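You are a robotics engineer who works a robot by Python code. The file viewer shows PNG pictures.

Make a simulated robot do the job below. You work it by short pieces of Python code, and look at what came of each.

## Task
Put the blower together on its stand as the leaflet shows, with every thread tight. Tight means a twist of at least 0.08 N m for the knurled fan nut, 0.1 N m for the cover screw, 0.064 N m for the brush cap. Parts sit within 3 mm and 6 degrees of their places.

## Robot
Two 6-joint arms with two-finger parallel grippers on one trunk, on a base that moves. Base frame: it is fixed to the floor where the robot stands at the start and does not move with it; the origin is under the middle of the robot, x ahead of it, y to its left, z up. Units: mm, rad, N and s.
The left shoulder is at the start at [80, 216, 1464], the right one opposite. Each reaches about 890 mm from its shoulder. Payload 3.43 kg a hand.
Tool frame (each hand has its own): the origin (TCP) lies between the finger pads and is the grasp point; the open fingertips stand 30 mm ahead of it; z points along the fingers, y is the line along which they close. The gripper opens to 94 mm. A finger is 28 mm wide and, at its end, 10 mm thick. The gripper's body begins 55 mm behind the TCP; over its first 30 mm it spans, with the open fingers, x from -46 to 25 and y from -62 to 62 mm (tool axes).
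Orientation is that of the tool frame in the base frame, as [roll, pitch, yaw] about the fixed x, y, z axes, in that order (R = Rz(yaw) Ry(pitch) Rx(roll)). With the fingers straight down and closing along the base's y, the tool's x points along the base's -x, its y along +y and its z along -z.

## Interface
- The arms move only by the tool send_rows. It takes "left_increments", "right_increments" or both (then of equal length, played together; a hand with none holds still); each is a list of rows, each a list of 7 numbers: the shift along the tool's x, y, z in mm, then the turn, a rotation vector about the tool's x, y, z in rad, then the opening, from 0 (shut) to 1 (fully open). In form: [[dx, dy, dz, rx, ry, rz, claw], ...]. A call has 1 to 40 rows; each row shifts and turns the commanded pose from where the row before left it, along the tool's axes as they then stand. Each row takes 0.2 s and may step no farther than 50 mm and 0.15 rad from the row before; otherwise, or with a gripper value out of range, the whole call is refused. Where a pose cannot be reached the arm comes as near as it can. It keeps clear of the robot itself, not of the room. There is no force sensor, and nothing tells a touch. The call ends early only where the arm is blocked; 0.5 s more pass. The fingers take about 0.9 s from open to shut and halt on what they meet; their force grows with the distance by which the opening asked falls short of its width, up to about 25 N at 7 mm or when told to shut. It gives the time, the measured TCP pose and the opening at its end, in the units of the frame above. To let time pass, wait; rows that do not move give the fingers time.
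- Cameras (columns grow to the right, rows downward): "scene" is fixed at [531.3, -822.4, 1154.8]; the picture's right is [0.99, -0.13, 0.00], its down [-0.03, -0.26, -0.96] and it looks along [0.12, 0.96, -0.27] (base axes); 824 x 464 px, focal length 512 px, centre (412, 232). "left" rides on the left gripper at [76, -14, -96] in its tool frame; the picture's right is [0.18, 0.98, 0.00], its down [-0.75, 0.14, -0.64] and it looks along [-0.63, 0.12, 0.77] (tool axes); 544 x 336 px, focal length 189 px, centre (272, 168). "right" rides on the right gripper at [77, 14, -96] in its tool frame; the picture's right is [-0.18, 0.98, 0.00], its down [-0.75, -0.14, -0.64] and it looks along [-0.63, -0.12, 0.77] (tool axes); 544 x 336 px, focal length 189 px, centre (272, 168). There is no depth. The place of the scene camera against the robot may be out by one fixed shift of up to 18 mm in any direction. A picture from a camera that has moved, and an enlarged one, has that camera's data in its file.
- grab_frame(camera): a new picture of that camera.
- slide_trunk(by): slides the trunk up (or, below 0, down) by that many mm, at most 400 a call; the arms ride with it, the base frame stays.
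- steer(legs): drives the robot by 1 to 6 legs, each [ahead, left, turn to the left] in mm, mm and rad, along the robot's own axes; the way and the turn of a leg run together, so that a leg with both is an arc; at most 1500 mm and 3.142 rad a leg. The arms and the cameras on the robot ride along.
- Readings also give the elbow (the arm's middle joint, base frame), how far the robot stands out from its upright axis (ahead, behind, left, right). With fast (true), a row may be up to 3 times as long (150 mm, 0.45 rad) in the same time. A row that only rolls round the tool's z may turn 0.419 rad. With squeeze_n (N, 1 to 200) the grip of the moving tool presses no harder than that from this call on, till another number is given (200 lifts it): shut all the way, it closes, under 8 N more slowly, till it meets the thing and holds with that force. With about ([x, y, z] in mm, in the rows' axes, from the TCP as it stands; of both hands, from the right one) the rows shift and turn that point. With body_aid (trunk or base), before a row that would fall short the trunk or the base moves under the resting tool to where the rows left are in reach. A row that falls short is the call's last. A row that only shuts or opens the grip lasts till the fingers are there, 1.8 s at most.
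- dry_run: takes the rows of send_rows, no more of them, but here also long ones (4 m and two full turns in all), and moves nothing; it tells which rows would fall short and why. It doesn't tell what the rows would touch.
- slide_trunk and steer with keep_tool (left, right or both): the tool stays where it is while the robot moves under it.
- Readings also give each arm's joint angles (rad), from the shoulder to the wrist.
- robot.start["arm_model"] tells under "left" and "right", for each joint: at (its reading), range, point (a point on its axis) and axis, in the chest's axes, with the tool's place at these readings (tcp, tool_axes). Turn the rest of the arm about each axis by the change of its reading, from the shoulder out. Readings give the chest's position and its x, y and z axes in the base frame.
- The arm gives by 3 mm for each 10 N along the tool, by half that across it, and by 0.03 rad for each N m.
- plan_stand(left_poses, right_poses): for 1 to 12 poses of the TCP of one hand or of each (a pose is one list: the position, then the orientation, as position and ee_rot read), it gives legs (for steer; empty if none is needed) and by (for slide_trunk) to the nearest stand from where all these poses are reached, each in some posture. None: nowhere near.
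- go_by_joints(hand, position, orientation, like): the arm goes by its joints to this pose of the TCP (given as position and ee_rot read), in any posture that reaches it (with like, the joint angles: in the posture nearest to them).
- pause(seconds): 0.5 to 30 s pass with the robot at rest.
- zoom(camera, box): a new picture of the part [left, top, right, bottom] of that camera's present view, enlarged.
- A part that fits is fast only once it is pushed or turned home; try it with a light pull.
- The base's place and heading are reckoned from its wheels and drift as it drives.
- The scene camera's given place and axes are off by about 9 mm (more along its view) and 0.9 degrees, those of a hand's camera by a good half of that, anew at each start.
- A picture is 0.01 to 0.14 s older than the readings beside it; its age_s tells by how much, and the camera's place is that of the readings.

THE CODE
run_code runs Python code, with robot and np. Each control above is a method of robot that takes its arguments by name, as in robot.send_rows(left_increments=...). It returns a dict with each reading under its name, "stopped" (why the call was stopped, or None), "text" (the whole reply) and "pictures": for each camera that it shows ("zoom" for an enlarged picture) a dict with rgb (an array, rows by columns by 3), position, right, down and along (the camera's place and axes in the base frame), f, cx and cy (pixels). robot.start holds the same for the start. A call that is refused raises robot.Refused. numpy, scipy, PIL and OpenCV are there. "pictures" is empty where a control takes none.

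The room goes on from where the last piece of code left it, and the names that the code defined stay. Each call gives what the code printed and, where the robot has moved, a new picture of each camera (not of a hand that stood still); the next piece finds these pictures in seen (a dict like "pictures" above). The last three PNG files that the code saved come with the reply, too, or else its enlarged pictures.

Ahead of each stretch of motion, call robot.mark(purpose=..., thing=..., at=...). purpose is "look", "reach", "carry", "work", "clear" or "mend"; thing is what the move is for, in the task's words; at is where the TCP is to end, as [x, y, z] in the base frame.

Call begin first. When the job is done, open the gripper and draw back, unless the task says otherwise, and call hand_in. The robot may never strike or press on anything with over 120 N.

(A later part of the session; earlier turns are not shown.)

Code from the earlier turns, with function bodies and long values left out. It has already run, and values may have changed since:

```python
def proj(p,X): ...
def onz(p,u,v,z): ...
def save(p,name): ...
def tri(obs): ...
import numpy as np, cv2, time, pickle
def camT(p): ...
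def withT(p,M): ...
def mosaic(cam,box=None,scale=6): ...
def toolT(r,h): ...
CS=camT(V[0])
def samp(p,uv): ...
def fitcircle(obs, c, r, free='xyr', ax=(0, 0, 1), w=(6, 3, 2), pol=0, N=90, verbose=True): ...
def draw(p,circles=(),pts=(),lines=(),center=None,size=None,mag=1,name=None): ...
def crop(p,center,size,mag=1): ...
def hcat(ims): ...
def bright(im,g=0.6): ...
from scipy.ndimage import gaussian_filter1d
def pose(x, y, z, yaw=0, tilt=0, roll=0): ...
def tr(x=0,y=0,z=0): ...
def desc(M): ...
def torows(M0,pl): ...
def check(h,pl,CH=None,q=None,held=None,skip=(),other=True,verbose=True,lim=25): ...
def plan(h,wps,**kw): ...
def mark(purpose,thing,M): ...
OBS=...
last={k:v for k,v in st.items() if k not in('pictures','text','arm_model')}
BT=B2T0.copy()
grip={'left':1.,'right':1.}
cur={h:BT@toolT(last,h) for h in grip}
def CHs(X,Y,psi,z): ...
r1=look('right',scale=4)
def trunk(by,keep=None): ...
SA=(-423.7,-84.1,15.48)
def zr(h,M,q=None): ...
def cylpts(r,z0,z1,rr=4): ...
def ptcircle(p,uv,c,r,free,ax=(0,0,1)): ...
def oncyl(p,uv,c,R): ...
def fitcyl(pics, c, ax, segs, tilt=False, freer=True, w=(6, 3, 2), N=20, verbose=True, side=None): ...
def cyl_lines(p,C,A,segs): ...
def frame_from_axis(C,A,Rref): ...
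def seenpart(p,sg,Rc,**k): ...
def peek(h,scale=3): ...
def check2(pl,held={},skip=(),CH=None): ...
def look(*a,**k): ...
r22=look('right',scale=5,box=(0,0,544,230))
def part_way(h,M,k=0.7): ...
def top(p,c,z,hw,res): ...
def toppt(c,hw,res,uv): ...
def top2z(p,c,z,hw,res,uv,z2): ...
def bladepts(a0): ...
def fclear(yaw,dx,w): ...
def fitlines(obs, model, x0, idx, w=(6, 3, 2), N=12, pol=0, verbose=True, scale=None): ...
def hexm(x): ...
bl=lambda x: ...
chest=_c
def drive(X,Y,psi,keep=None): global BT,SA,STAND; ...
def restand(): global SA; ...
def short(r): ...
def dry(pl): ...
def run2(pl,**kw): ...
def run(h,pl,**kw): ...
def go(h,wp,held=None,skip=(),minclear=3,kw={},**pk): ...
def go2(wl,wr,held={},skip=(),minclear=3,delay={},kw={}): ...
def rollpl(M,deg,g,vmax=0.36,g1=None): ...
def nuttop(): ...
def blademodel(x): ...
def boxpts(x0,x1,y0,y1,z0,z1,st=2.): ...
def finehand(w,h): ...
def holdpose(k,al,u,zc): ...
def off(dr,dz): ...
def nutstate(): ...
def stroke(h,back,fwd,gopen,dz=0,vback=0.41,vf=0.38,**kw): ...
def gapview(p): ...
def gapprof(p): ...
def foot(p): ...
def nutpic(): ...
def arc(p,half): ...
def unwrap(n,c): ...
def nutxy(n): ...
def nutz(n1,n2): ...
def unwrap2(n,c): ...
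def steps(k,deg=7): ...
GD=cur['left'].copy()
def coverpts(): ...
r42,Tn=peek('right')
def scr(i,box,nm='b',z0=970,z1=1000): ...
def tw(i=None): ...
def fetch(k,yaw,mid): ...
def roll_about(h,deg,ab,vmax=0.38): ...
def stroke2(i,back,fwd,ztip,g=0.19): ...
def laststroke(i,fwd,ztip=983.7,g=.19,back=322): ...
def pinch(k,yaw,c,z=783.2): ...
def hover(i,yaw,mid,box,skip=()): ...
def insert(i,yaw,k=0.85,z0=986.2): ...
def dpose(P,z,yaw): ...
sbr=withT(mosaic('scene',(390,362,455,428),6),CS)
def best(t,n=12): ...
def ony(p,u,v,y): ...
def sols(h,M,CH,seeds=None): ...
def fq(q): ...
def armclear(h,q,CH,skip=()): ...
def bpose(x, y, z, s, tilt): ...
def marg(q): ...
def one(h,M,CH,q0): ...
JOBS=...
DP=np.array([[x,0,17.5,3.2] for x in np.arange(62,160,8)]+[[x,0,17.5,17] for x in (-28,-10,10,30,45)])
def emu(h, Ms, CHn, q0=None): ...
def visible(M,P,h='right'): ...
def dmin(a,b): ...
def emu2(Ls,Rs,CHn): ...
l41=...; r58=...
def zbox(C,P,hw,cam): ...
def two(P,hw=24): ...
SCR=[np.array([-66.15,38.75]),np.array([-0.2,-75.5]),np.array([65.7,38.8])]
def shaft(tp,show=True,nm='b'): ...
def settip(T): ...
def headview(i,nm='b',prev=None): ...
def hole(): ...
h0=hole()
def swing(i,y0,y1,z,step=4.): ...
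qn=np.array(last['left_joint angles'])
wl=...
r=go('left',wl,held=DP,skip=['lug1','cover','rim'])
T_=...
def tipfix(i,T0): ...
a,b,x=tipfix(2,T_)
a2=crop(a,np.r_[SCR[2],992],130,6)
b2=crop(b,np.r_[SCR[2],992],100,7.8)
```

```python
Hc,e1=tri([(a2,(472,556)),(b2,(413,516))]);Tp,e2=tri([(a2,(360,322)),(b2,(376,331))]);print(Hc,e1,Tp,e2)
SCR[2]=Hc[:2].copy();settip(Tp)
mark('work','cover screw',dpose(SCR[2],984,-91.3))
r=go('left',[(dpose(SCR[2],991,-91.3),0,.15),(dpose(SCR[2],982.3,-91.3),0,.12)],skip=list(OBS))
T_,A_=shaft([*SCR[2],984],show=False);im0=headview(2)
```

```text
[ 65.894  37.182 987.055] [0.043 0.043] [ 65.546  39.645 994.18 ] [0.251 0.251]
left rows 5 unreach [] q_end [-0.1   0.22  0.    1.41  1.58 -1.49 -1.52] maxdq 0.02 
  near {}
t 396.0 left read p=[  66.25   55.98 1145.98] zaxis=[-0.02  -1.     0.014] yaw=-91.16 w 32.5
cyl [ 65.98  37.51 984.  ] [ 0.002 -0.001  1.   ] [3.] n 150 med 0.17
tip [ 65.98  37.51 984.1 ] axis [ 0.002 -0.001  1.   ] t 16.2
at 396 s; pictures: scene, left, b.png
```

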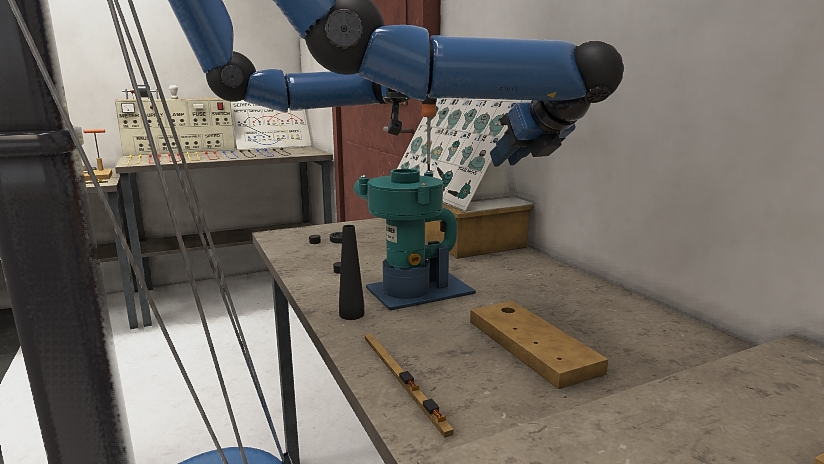

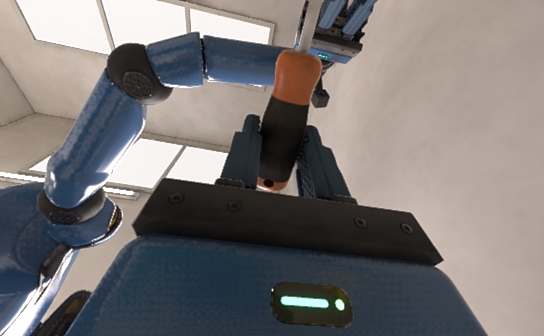

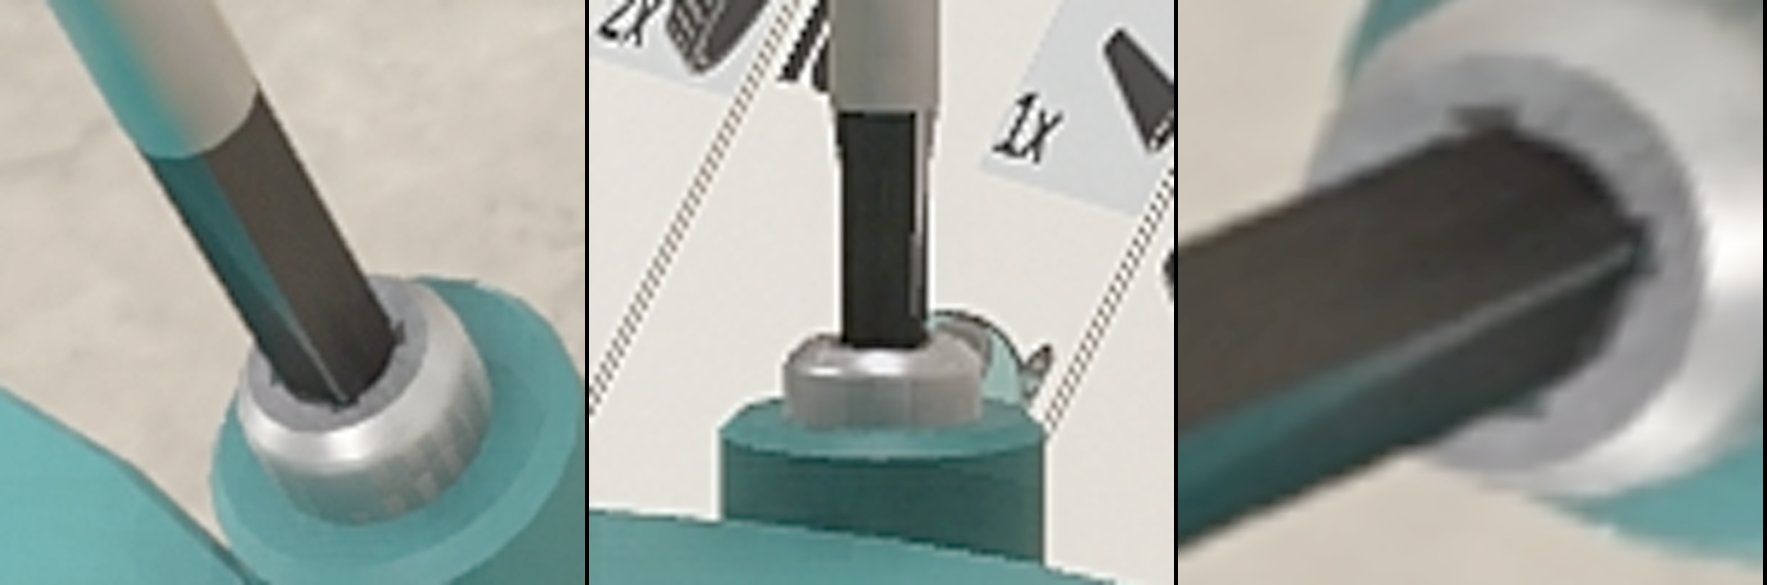

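```python
r=swing(2,-91.3,-114.5,982.0,3.3)
T_,A_=shaft([*SCR[2],984],show=False);im1=headview(2,prev=im0);save(hcat([h0,hole()]),'c');print(last['left_joint angles'])
```

```text
t 398.3 left read p=[  75.02   54.85 1146.38] zaxis=[-0.405 -0.914  0.019] yaw=-113.91 w 32.5
cyl [ 66.43  37.88 984.  ] [0.007 0.005 1.   ] [3.] n 152 med 0.18
tip [ 66.43  37.88 984.  ] axis [0.007 0.005 1.   ] t 16.1
[-0.122, 0.513, 0.0, 0.962, 1.56, -1.866, -1.66]
at 398 s; pictures: scene, left, b.png, c.png
```

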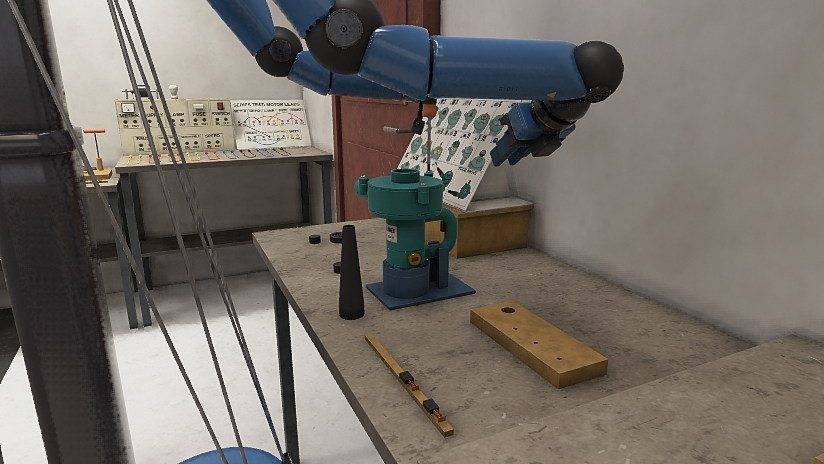

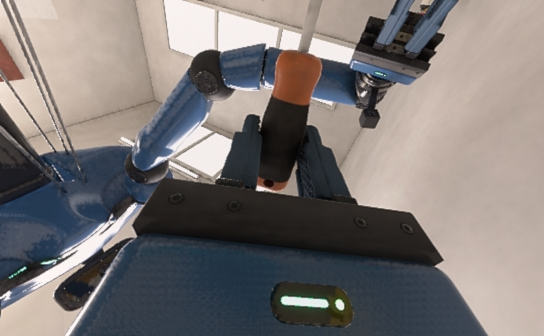

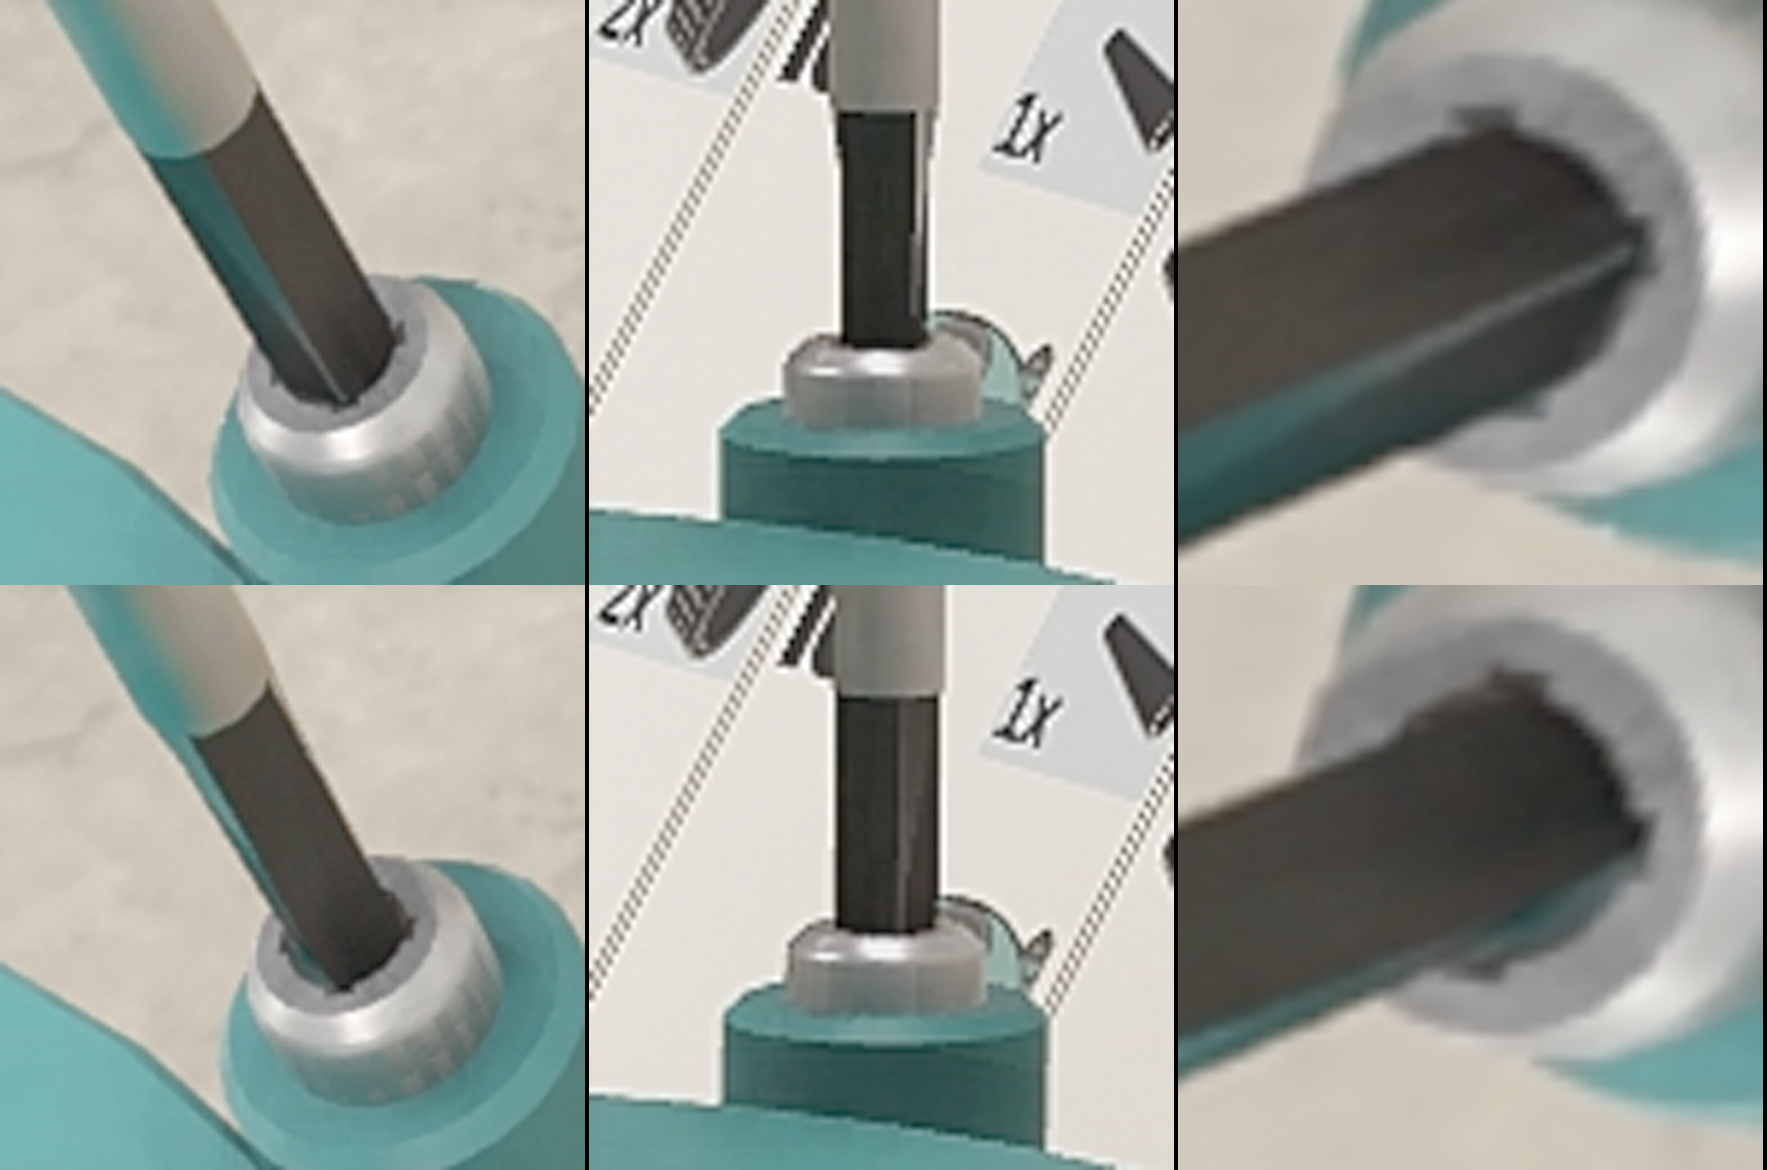

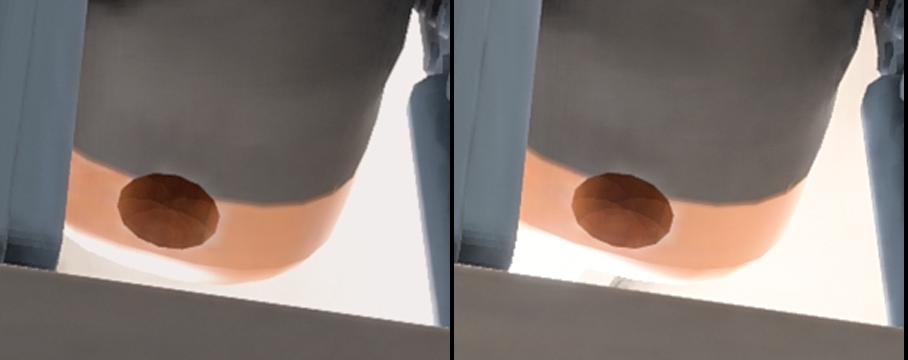

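```python
def dr(h,Ms):
    return robot.dry_run(**{h+'_increments':torows(cur[h],[(M,grip[h]) for M in Ms])})['text'][:400]
for dz in (0,60,90,120):
    Ms=[dpose(SCR[2],1010+dz,-110),dpose((30,-40),1010+dz,-75),dpose(SCR[1],1000+dz,-60)]+[dpose(SCR[1],984+dz,y) for y in (-55,-50,-45,-40,-36,-33)]
    print(dz,dr('left',Ms))
for dz in (-60,-90):
    CH=tr(0,0,dz)@chest()
    print(dz,'keep',one('right',cur['right'],CH,last['right_joint angles']),'ride visible',[visible(tr(0,0,dz)@cur['right'],np.r_[SCR[1],z]) for z in (985,1010,1030)])
for nm,h,M,q0 in JOBS: print(nm,[(z,round(one(h,M,CHs(*SA,z),q0)[1],2)) for z in range(1340,1508,20)])
```

```text
0 left hand would fall short: row 7, 8 (row 7: the arm can't take that pose from this posture; short by 2.0 mm and 0.105 rad; another posture of the arm reaches the last pose; with body_aid the robot looks for a place from which the rows are in reach)
60 every row is in reach
90 every row is in reach
120 every row is in reach
-60 keep (array([ 0.351,  0.479,  0.   ,  1.262,  0.973, -1.951,  1.511]), 0.056124928173540756) ride visible [True, True, True]
-90 keep (array([ 0.351,  0.488,  0.   ,  1.341,  1.005, -2.   ,  1.591]), 0.00746518344826641) ride visible [True, False, False]
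pickB [(1340, -1), (1360, -1), (1380, 0.0), (1400, 0.09), (1420, 0.18), (1440, 0.33), (1460, -1), (1480, -1), (1500, -1)]
ins- [(1340, 0.12), (1360, 0.16), (1380, 0.21), (1400, 0.25), (1420, 0.3), (1440, 0.34), (1460, 0.39), (1480, 0.45), (1500, 0.5)]
ins+ [(1340, -1), (1360, -1), (1380, -1), (1400, 0.04), (1420, 0.1), (1440, 0.18), (1460, 0.27), (1480, 0.18), (1500, -1)]
fitR [(1340, 0.06), (1360, 0.08), (1380, 0.1), (1400, 0.14), (1420, -1), (1440, -1), (1460, -1), (1480, -1), (1500, -1)]
fitL [(1340, 0.5), (1360, 0.5), (1380, 0.5), (1400, 0.49), (1420, 0.36), (1440, -1), (1460, -1), (1480, -1), (1500, -1)]
GD [(1340, 0.39), (1360, 0.46), (1380, 0.52), (1400, 0.59), (1420, 0.66), (1440, 0.73), (1460, 0.81), (1480, 0.79), (1500, 0.61)]
at 398 s; pictures: scene
```

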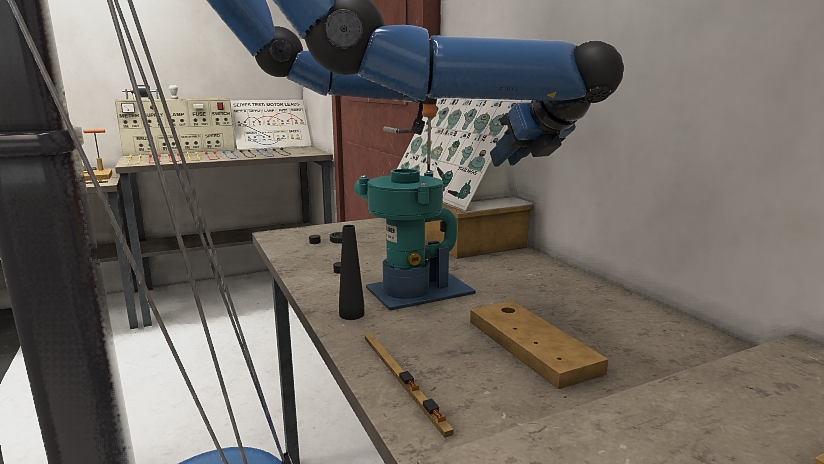

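```python
YE=-34.5
mark('reach','cover screw',dpose(SCR[1],998,YE))
wl=[(dpose(SCR[2],984,-112),0,.3),(dpose(SCR[2],1000,-111),0,.4),(dpose((50,0),1045,-88),0),(dpose((8,-68),1064,-56),0),(dpose(SCR[1],1064,YE),0,.5)]
pl=plan('left',wl);ok,b,qs=check('left',pl,held=DP,skip=['lug3','cover','rim']);print(qs[-8:,[0,1,3,4,5,6]].round(2))
if ok and dry({'left':pl}):
    r=run('left',pl)
    if r:
        trunk(-65)
        r59=look('right');CR=camT(r59)
        a,b=two(np.r_[SCR[1],995],28)
        a2=crop(a,np.r_[SCR[1],993],190,4);b2=crop(b,np.r_[SCR[1],993],130,5.85)
        save(hcat([bright(a2['rgb'],.7),bright(b2['rgb'],.7)]),'b');print(last['left_joint angles'],desc(BT@toolT(last,'left')))
```

```text
left rows 18 unreach [] q_end [-0.97 -0.11  0.    2.05 -0.83 -0.51  0.76] maxdq 0.33 
  near {('hand', 'leaflet'): (18.1, 0)}
[[-0.65 -0.11  2.05  0.78 -0.48 -0.72]
 [-0.72 -0.12  2.06  0.5  -0.4  -0.47]
 [-0.77 -0.13  2.07  0.21 -0.36 -0.19]
 [-0.83 -0.13  2.07 -0.13 -0.36  0.12]
 [-0.88 -0.12  2.07 -0.44 -0.39  0.41]
 [-0.93 -0.12  2.06 -0.68 -0.45  0.63]
 [-0.96 -0.11  2.05 -0.81 -0.5   0.74]
 [-0.97 -0.11  2.05 -0.83 -0.51  0.76]]
t 402.0 left read p=[ -14.99  -64.48 1226.73] zaxis=[ 0.824 -0.566  0.019] yaw=-34.49 w 32.5
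trunk -65.0 [186.6, 46.6, 1443.9] [-774.0, 66.0]
loc n 1032 med 0.044 sd [0.02 0.01 0.01]
right seen p=[ 129.31 -135.32  977.18] zaxis=[ 0.001  0.816 -0.578] yaw=-90.07 diff(tool) [ 0.93 -0.25  0.17] [ 0. -0. -0.]
[-0.965, -0.103, 0.0, 2.042, -0.829, -0.496, 0.756] p=[ -14.81  -65.25 1163.33] zaxis=[ 0.825 -0.565  0.017] yaw=-34.44
at 403 s; pictures: scene, right, left, a.png, b.png
```

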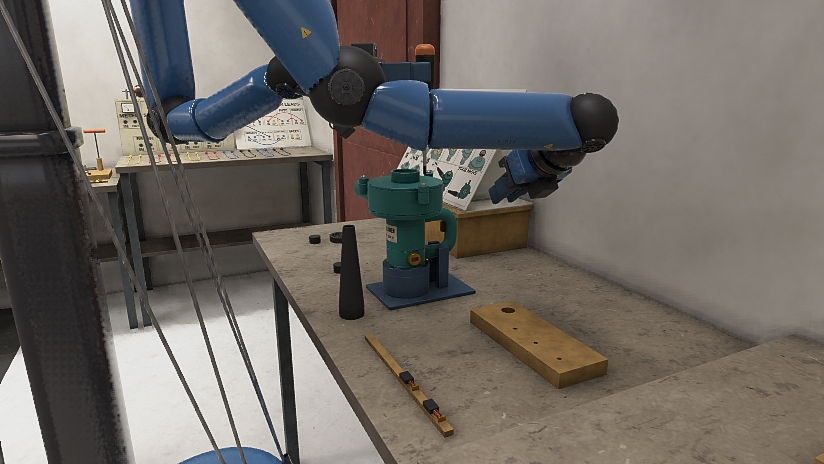

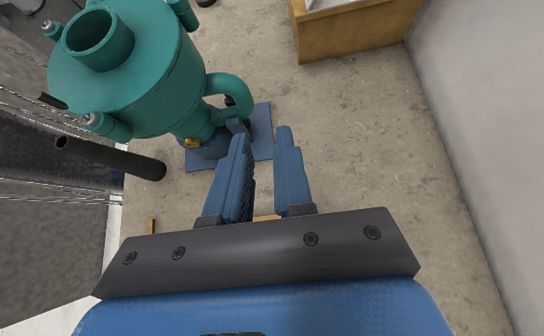

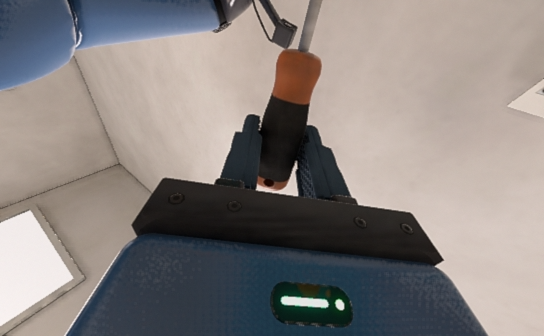

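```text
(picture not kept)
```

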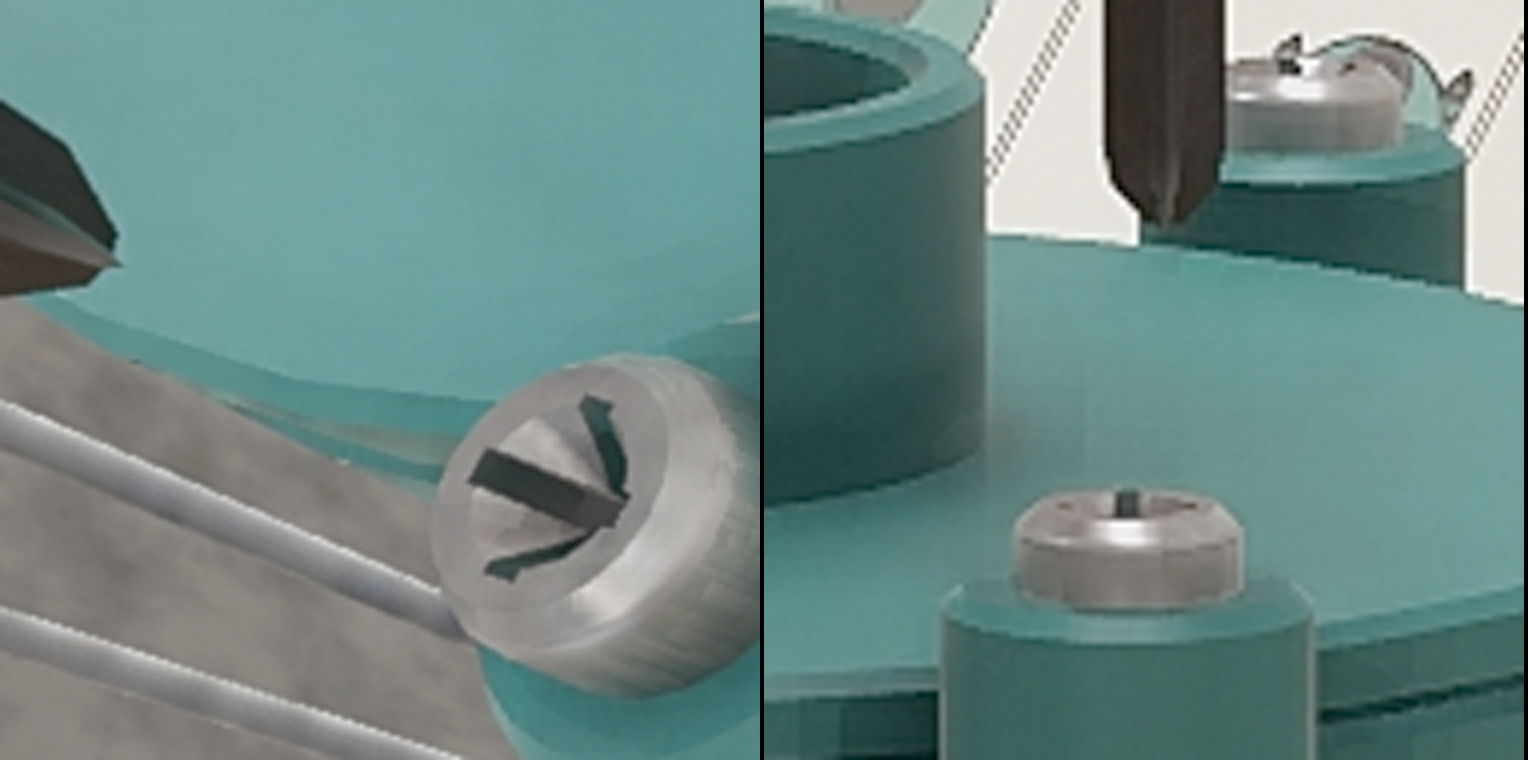

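```python
Hc,e1=tri([(a2,(551,489)),(b2,(364,507))]);Tp,e2=tri([(a2,(110,252)),(b2,(402,226))]);print(Hc,e1,Tp,e2)
SCR[1]=Hc[:2].copy();settip(Tp)
mark('work','cover screw',dpose(SCR[1],984,YE))
r=go('left',[(dpose(SCR[1],992,YE),0,.2),(dpose(SCR[1],982.3,YE),0,.12)],skip=list(OBS))
im0=headview(1)
def tipz(i):
    b=withT(mosaic('scene',zbox(CS,np.r_[SCR[i],1000],24,'scene'),6),CS)
    ts=np.arange(995,1008,.1);I=samp(b,proj(b,np.c_[np.tile(SCR[i]+[-1.2,-2.7],(len(ts),1)),ts])).mean(-1);print('tip z',(ts[np.argmax(np.gradient(gaussian_filter1d(I,2)))]-16.1).round(1))
tipz(1)
```

```text
[ -1.374 -75.739 987.208] [0.03 0.03] [   0.55   -75.788 1000.553] [0.027 0.027]
left rows 5 unreach [] q_end [-0.97 -0.12  0.    2.01 -0.91 -0.47  0.85] maxdq 0.03 
  near {}
t 404.5 left read p=[ -17.59  -65.43 1146.63] zaxis=[ 0.822 -0.57   0.02 ] yaw=-34.72 w 32.5
tip z 984.0
at 405 s; pictures: scene, left, b.png
```

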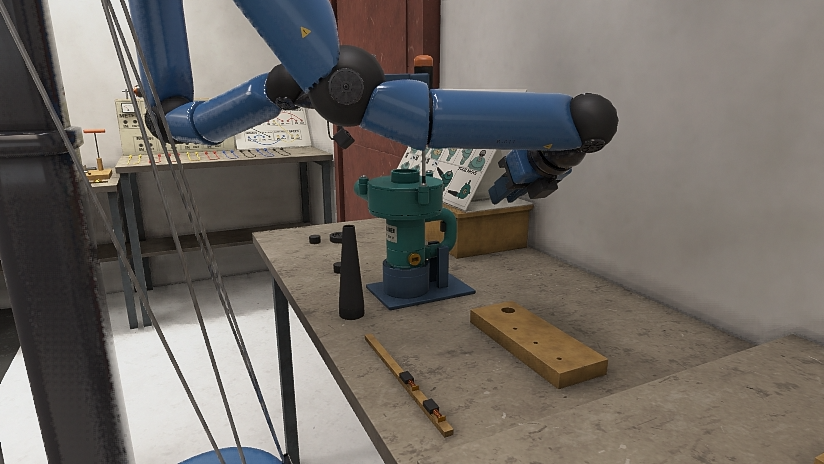

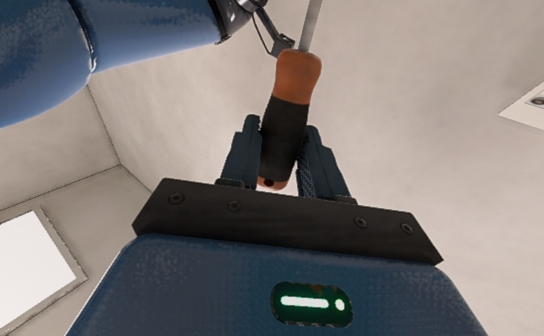

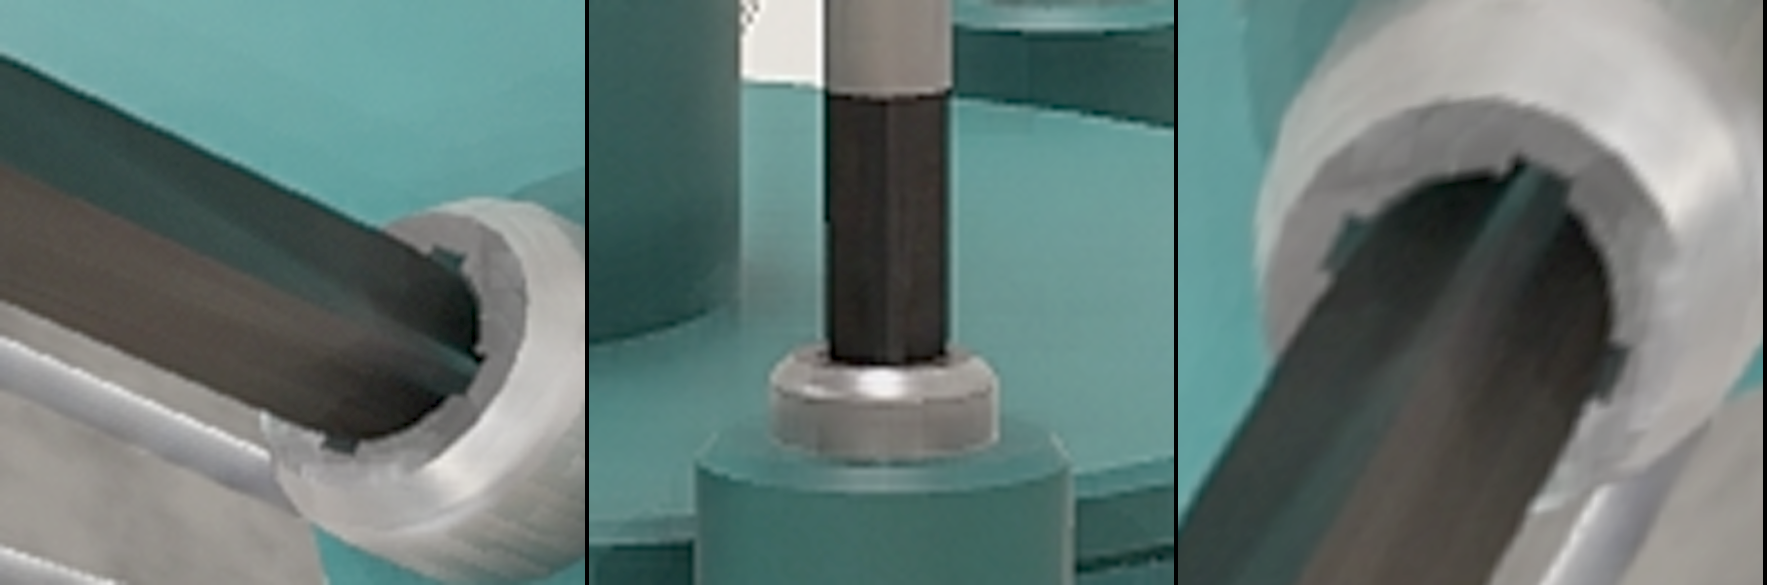

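```python
r=swing(1,YE,-58,982.0,1.8)
tipz(1);im1=headview(1,prev=im0);save(hcat([h0,hole()]),'c');print(last['left_joint angles'])
```

```text
t 408.4 left read p=[ -10.77  -59.53 1146.92] zaxis=[ 0.542 -0.84   0.021] yaw=-57.19 w 32.5
tip z 984.1
[-0.679, -0.122, 0.0, 2.005, 0.859, -0.429, -0.801]
at 408 s; pictures: scene, left, b.png, c.png
```

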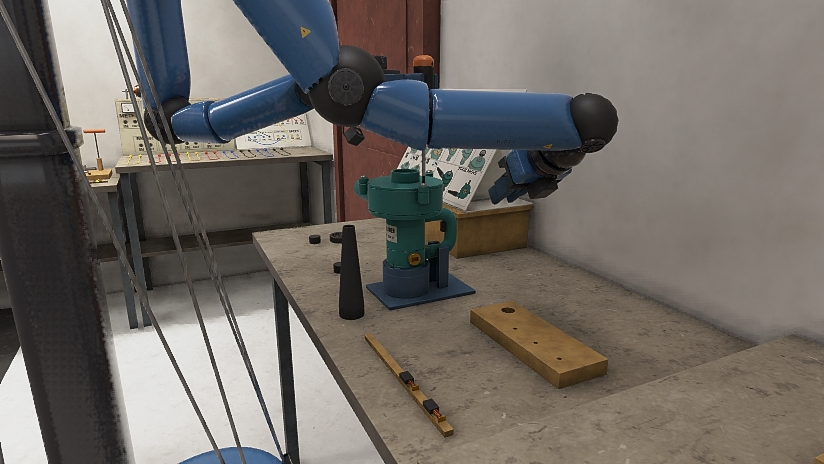

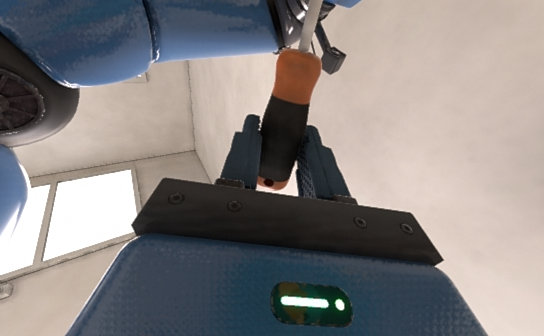

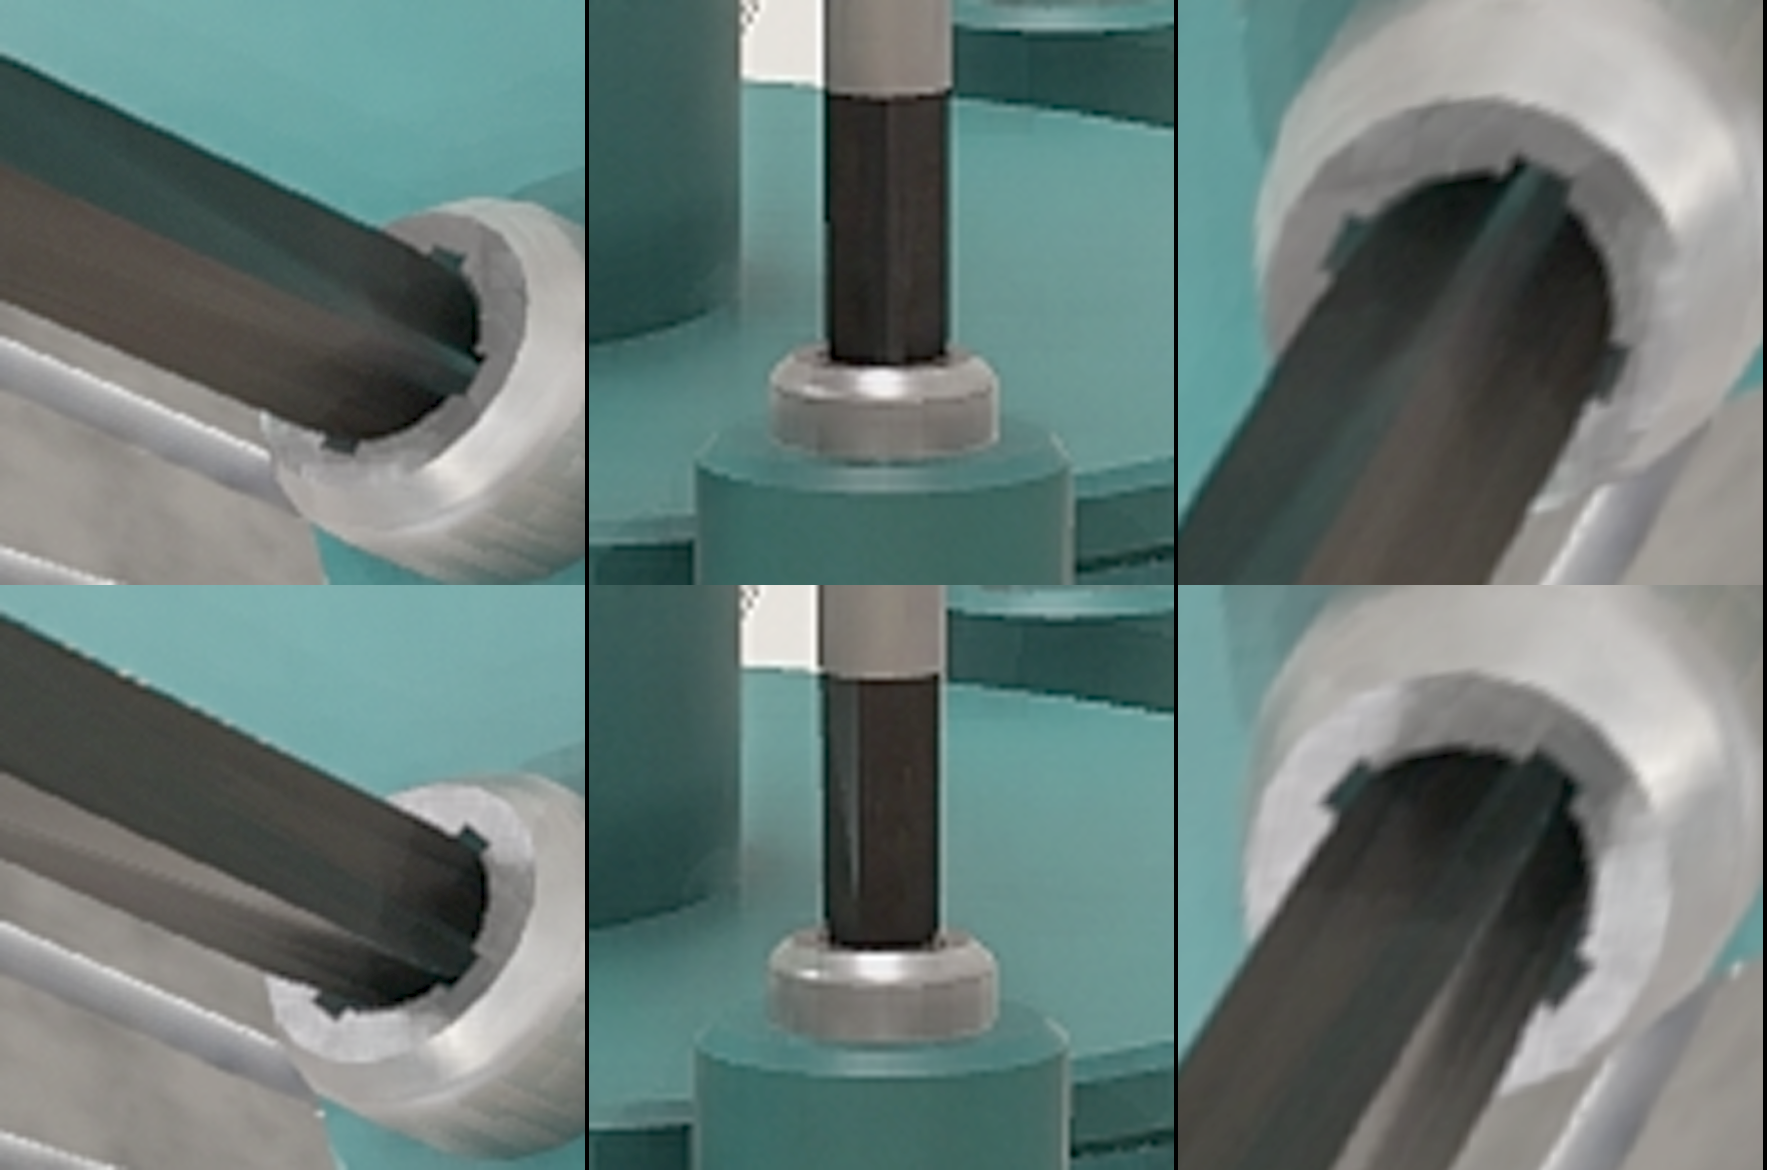

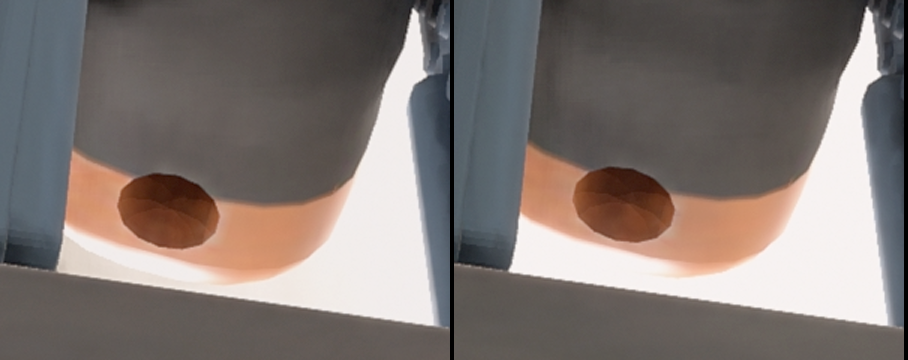

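```python
k=2.2
print('strip near edge top',[onz(sbr,u/k,v/k,767.7).round(2) for u,v in ((0,55),(300,400),(670,870))])
print('strip far edge top',[onz(sbr,u/k,v/k,767.7).round(2) for u,v in ((85,12),(440,425),(820,866))])
print('foot',[onz(sbr,u/k,v/k,760).round(2) for u,v in ((0,115),(610,868))])
save(hcat([top(r22,(-131,-330),767.7,60,0.15),top(r1,(-131,-330),767.7,60,0.15)]),'a')
print(best(np.array([-2,395,775.]),8));print(best(np.array([-71,400,775.]),8));print(best(np.array([-78,171,775.]),8))
l41z=l41
x=fitcircle([(l41,(0,360)),(r58,(0,360)),(r42,(0,360))],(-2,395,779),30,'xyzr',w=(8,5,3,2))
save(hcat([bright(draw(p,[(x[:3],x[3]),((x[0],x[1],760),x[3])],center=x[:3],size=s,mag=500/s),.6) for p,s in ((l41,250),(r58,125),(r42,125))]),'b')
```

```text
strip near edge top [array([-136.75, -243.29,  767.7 ]), array([-135.36, -314.17,  767.7 ]), array([-136.84, -391.82,  767.7 ])]
strip far edge top [array([-125.13, -239.15,  767.7 ]), array([-125.02, -323.72,  767.7 ]), array([-124.86, -396.93,  767.7 ])]
foot [array([-136.48, -242.39,  760.  ]), array([-136.5 , -380.29,  760.  ])]
[(0.296, 'l36', (16, 275, 891)), (0.296, 'l37', (16, 275, 891)), (0.389, 'l35', (12, 275, 960)), (0.435, 'G1', (-380, -830, 1143)), (0.435, 's1', (-380, -830, 1143)), (0.435, 'sF', (-380, -830, 1143)), (0.467, 'l15', (48, 203, 950)), (0.496, 'l2', (-125, 262, 1103))]
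[(0.43, 'g', (-380, -830, 1143)), (0.43, 's1', (-380, -830, 1143)), (0.43, 'sF', (-380, -830, 1143)), (0.476, 'l2', (-125, 262, 1103)), (0.481, 'l10', (-229, 214, 897)), (0.485, 'l9', (-230, 212, 896)), (0.514, 'l0', (-191, 229, 1103)), (0.514, 'lF', (-191, 229, 1103))]
[(0.351, 'l10', (-229, 214, 897)), (0.352, 'l9', (-230, 212, 896)), (0.361, 's1', (-380, -830, 1143)), (0.361, 'sF', (-380, -830, 1143)), (0.444, 'r22', (-211, -192, 937)), (0.455, 'l2', (-125, 262, 1103)), (0.466, 'l0', (-191, 229, 1103)), (0.466, 'lF', (-191, 229, 1103))]
circle [ -3.74 394.1  774.2   29.26] n 237 med 0.24
at 408 s; pictures: a.png, b.png
```

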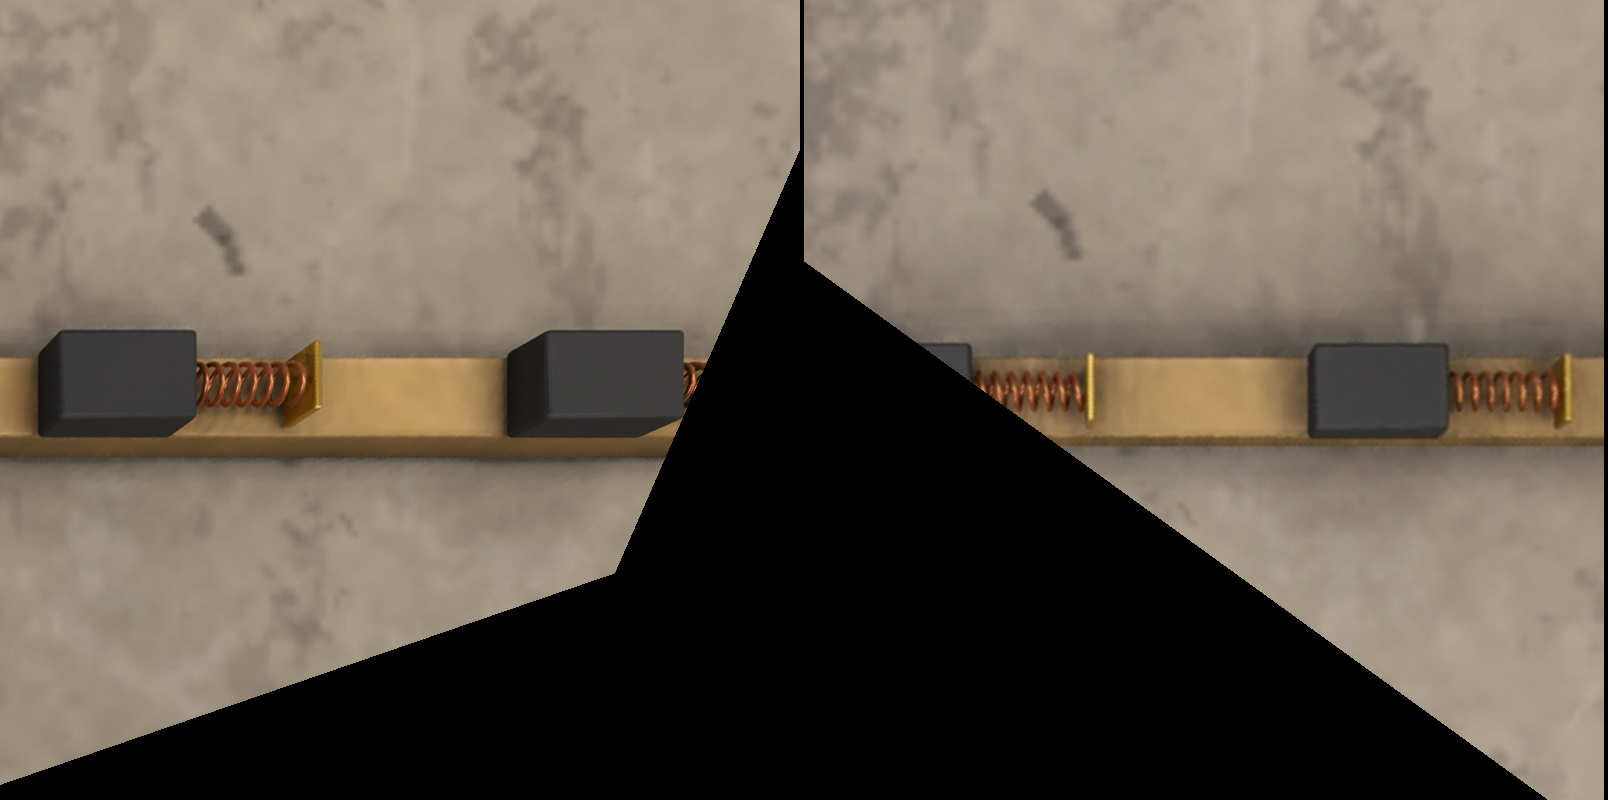

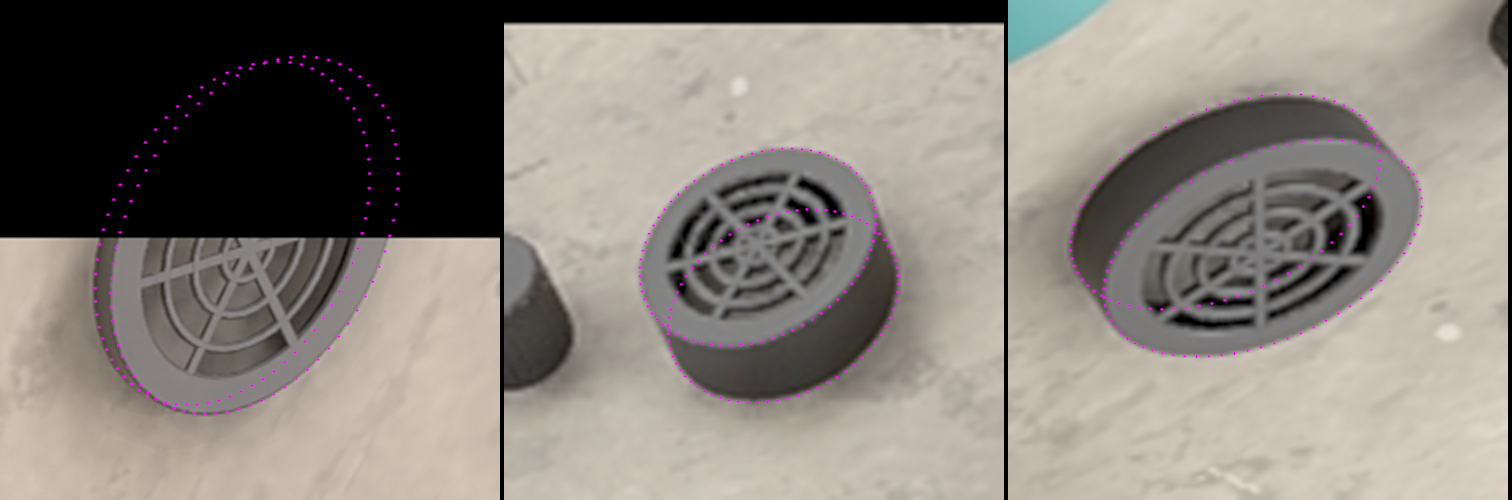

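```python
def bc(x,y,z,s,tilt=45): return pose(x,y,z,90*s,tilt,180)@tr(14,0,-30)
BP={'A':np.array([-130.65,-312.9]),'B':np.array([-130.7,-382.8])}
OBS['strip']=('b',(-136.8,-399,760),(-124.9,-138,767.7));GR=np.array([-3.74,394.1])
OBS['grille']=('c',*GR,29.3,760,774.2);OBS['cap1']=('c',-78,171,14,760,777);OBS['cap2']=('c',-71,400,14,760,777)
mark('carry','screwdriver',GD)
wl=[(dpose(SCR[1],984,-55.5),0,.25),(dpose(SCR[1],1004,-56),0,.35),(dpose((5,-30),1030,-62),0),(pose(30,190,1100,-45,55),0),(pose(60,280,960,-10,18),0),(tr(0,0,50)@GD,0),(tr(0,0,12)@GD,0,.6)]
Rh=bc(*(BP['B']+[0,-8]),790,1)
wr=[(bc(60,-260,930,1,50),.22),(bc(-110,-385,835,1),.24),(Rh,.24,.6)]
r=go2(wl,wr,held={'left':DP},skip=['lug2','cover','rim'],delay={'right':3})
if r:
    l42=look('left',srch=(40,10,6));r60=look('right')
    r60z=withT(mosaic('right',(225,70,305,170),6),camT(r60))
    save(hcat([bright(r60z['rgb'],.7),l42['rgb'][:600,500:1300]]),'b')
```

```text
left rows 23 unreach [] q_end [-0.02  0.28  0.    1.11 -0.01 -1.31  0.1 ] maxdq 0.22 
  near {('held', 'inlet'): (18.8, 5), ('held', 'outlet'): (23.8, 7), ('hand', 'table'): (13.6, 22), ('held', 'table'): (7.5, 22)}
right rows 23 unreach [(7, np.float64(1.3)), (8, np.float64(6.5)), (9, np.float64(9.2)), (10, np.float64(9.4)), (11, np.float64(6.7)), (12, np.float64(0.9))] q_end [ 1.08  0.54  0.    0.54  0.35 -1.78  0.44] maxdq 0.14 
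  near {('hand', 'strip'): (24.8, 22)}
arms apart 104.0 1
NOT RUN
at 408 s; pictures: none, as the robot has not moved
```

```python
wr=[(bc(70,-250,915,1,38),.22),(bc(-105,-382,825,1,38),.24),(Rh,.24,.6)]
r=go2(wl,wr,held={'left':DP},skip=['lug2','cover','rim'],delay={'right':3})
if r:
    l42=look('left',srch=(40,10,6));r60=look('right')
    r60z=withT(mosaic('right',(225,70,305,170),6),camT(r60))
    save(hcat([bright(r60z['rgb'],.7),l42['rgb'][:600,500:1300]]),'b')
```

```text
left rows 23 unreach [] q_end [-0.02  0.28  0.    1.11 -0.01 -1.31  0.1 ] maxdq 0.22 
  near {('held', 'inlet'): (18.8, 5), ('held', 'outlet'): (23.8, 7), ('hand', 'table'): (13.6, 22), ('held', 'table'): (7.5, 22)}
right rows 23 unreach [] q_end [ 1.08  0.54  0.    0.54  0.35 -1.78  0.44] maxdq 0.22 
  near {('hand', 'strip'): (24.8, 22)}
arms apart 104.0 1
t 413.4 left read p=[ 96.91 299.96 804.69] zaxis=[ 0.079  0.005 -0.997] yaw=4.67 w 32.5
t 413.4 right read p=[-130.22 -402.09  820.54] zaxis=[ 0.003  0.706 -0.708] yaw=-90.06 w 22.2
loc n 460 med 0.027 sd [0.01 0.01 0.  ]
left seen p=[ 96.96 301.52 804.64] zaxis=[ 0.079  0.006 -0.997] yaw=4.56 diff(tool) [-0.68  0.92  0.76] [ 0.002 -0.002  0.002]
loc n 466 med 0.034 sd [0.02 0.03 0.02]
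right seen p=[-131.32 -402.68  820.72] zaxis=[ 0.003  0.706 -0.709] yaw=-90.05 diff(tool) [-0.68 -0.62 -0.12] [-0.003 -0.002 -0.001]
at 413 s; pictures: scene, right, left, a.png, b.png
```

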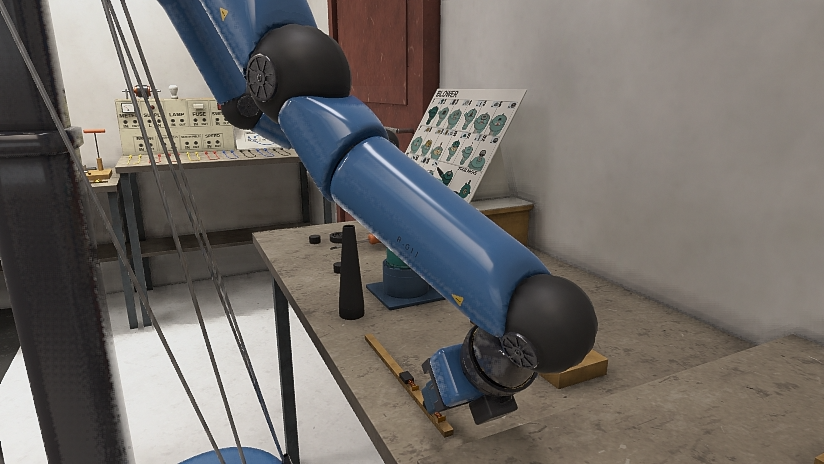

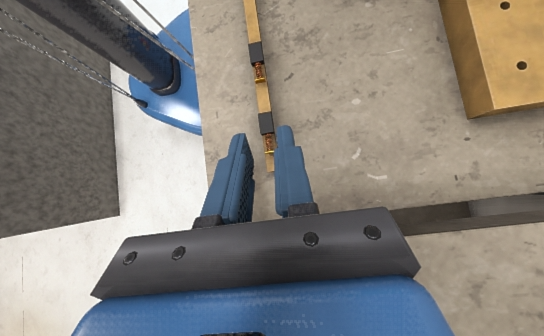

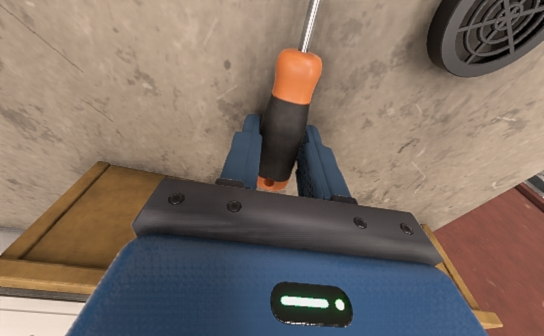

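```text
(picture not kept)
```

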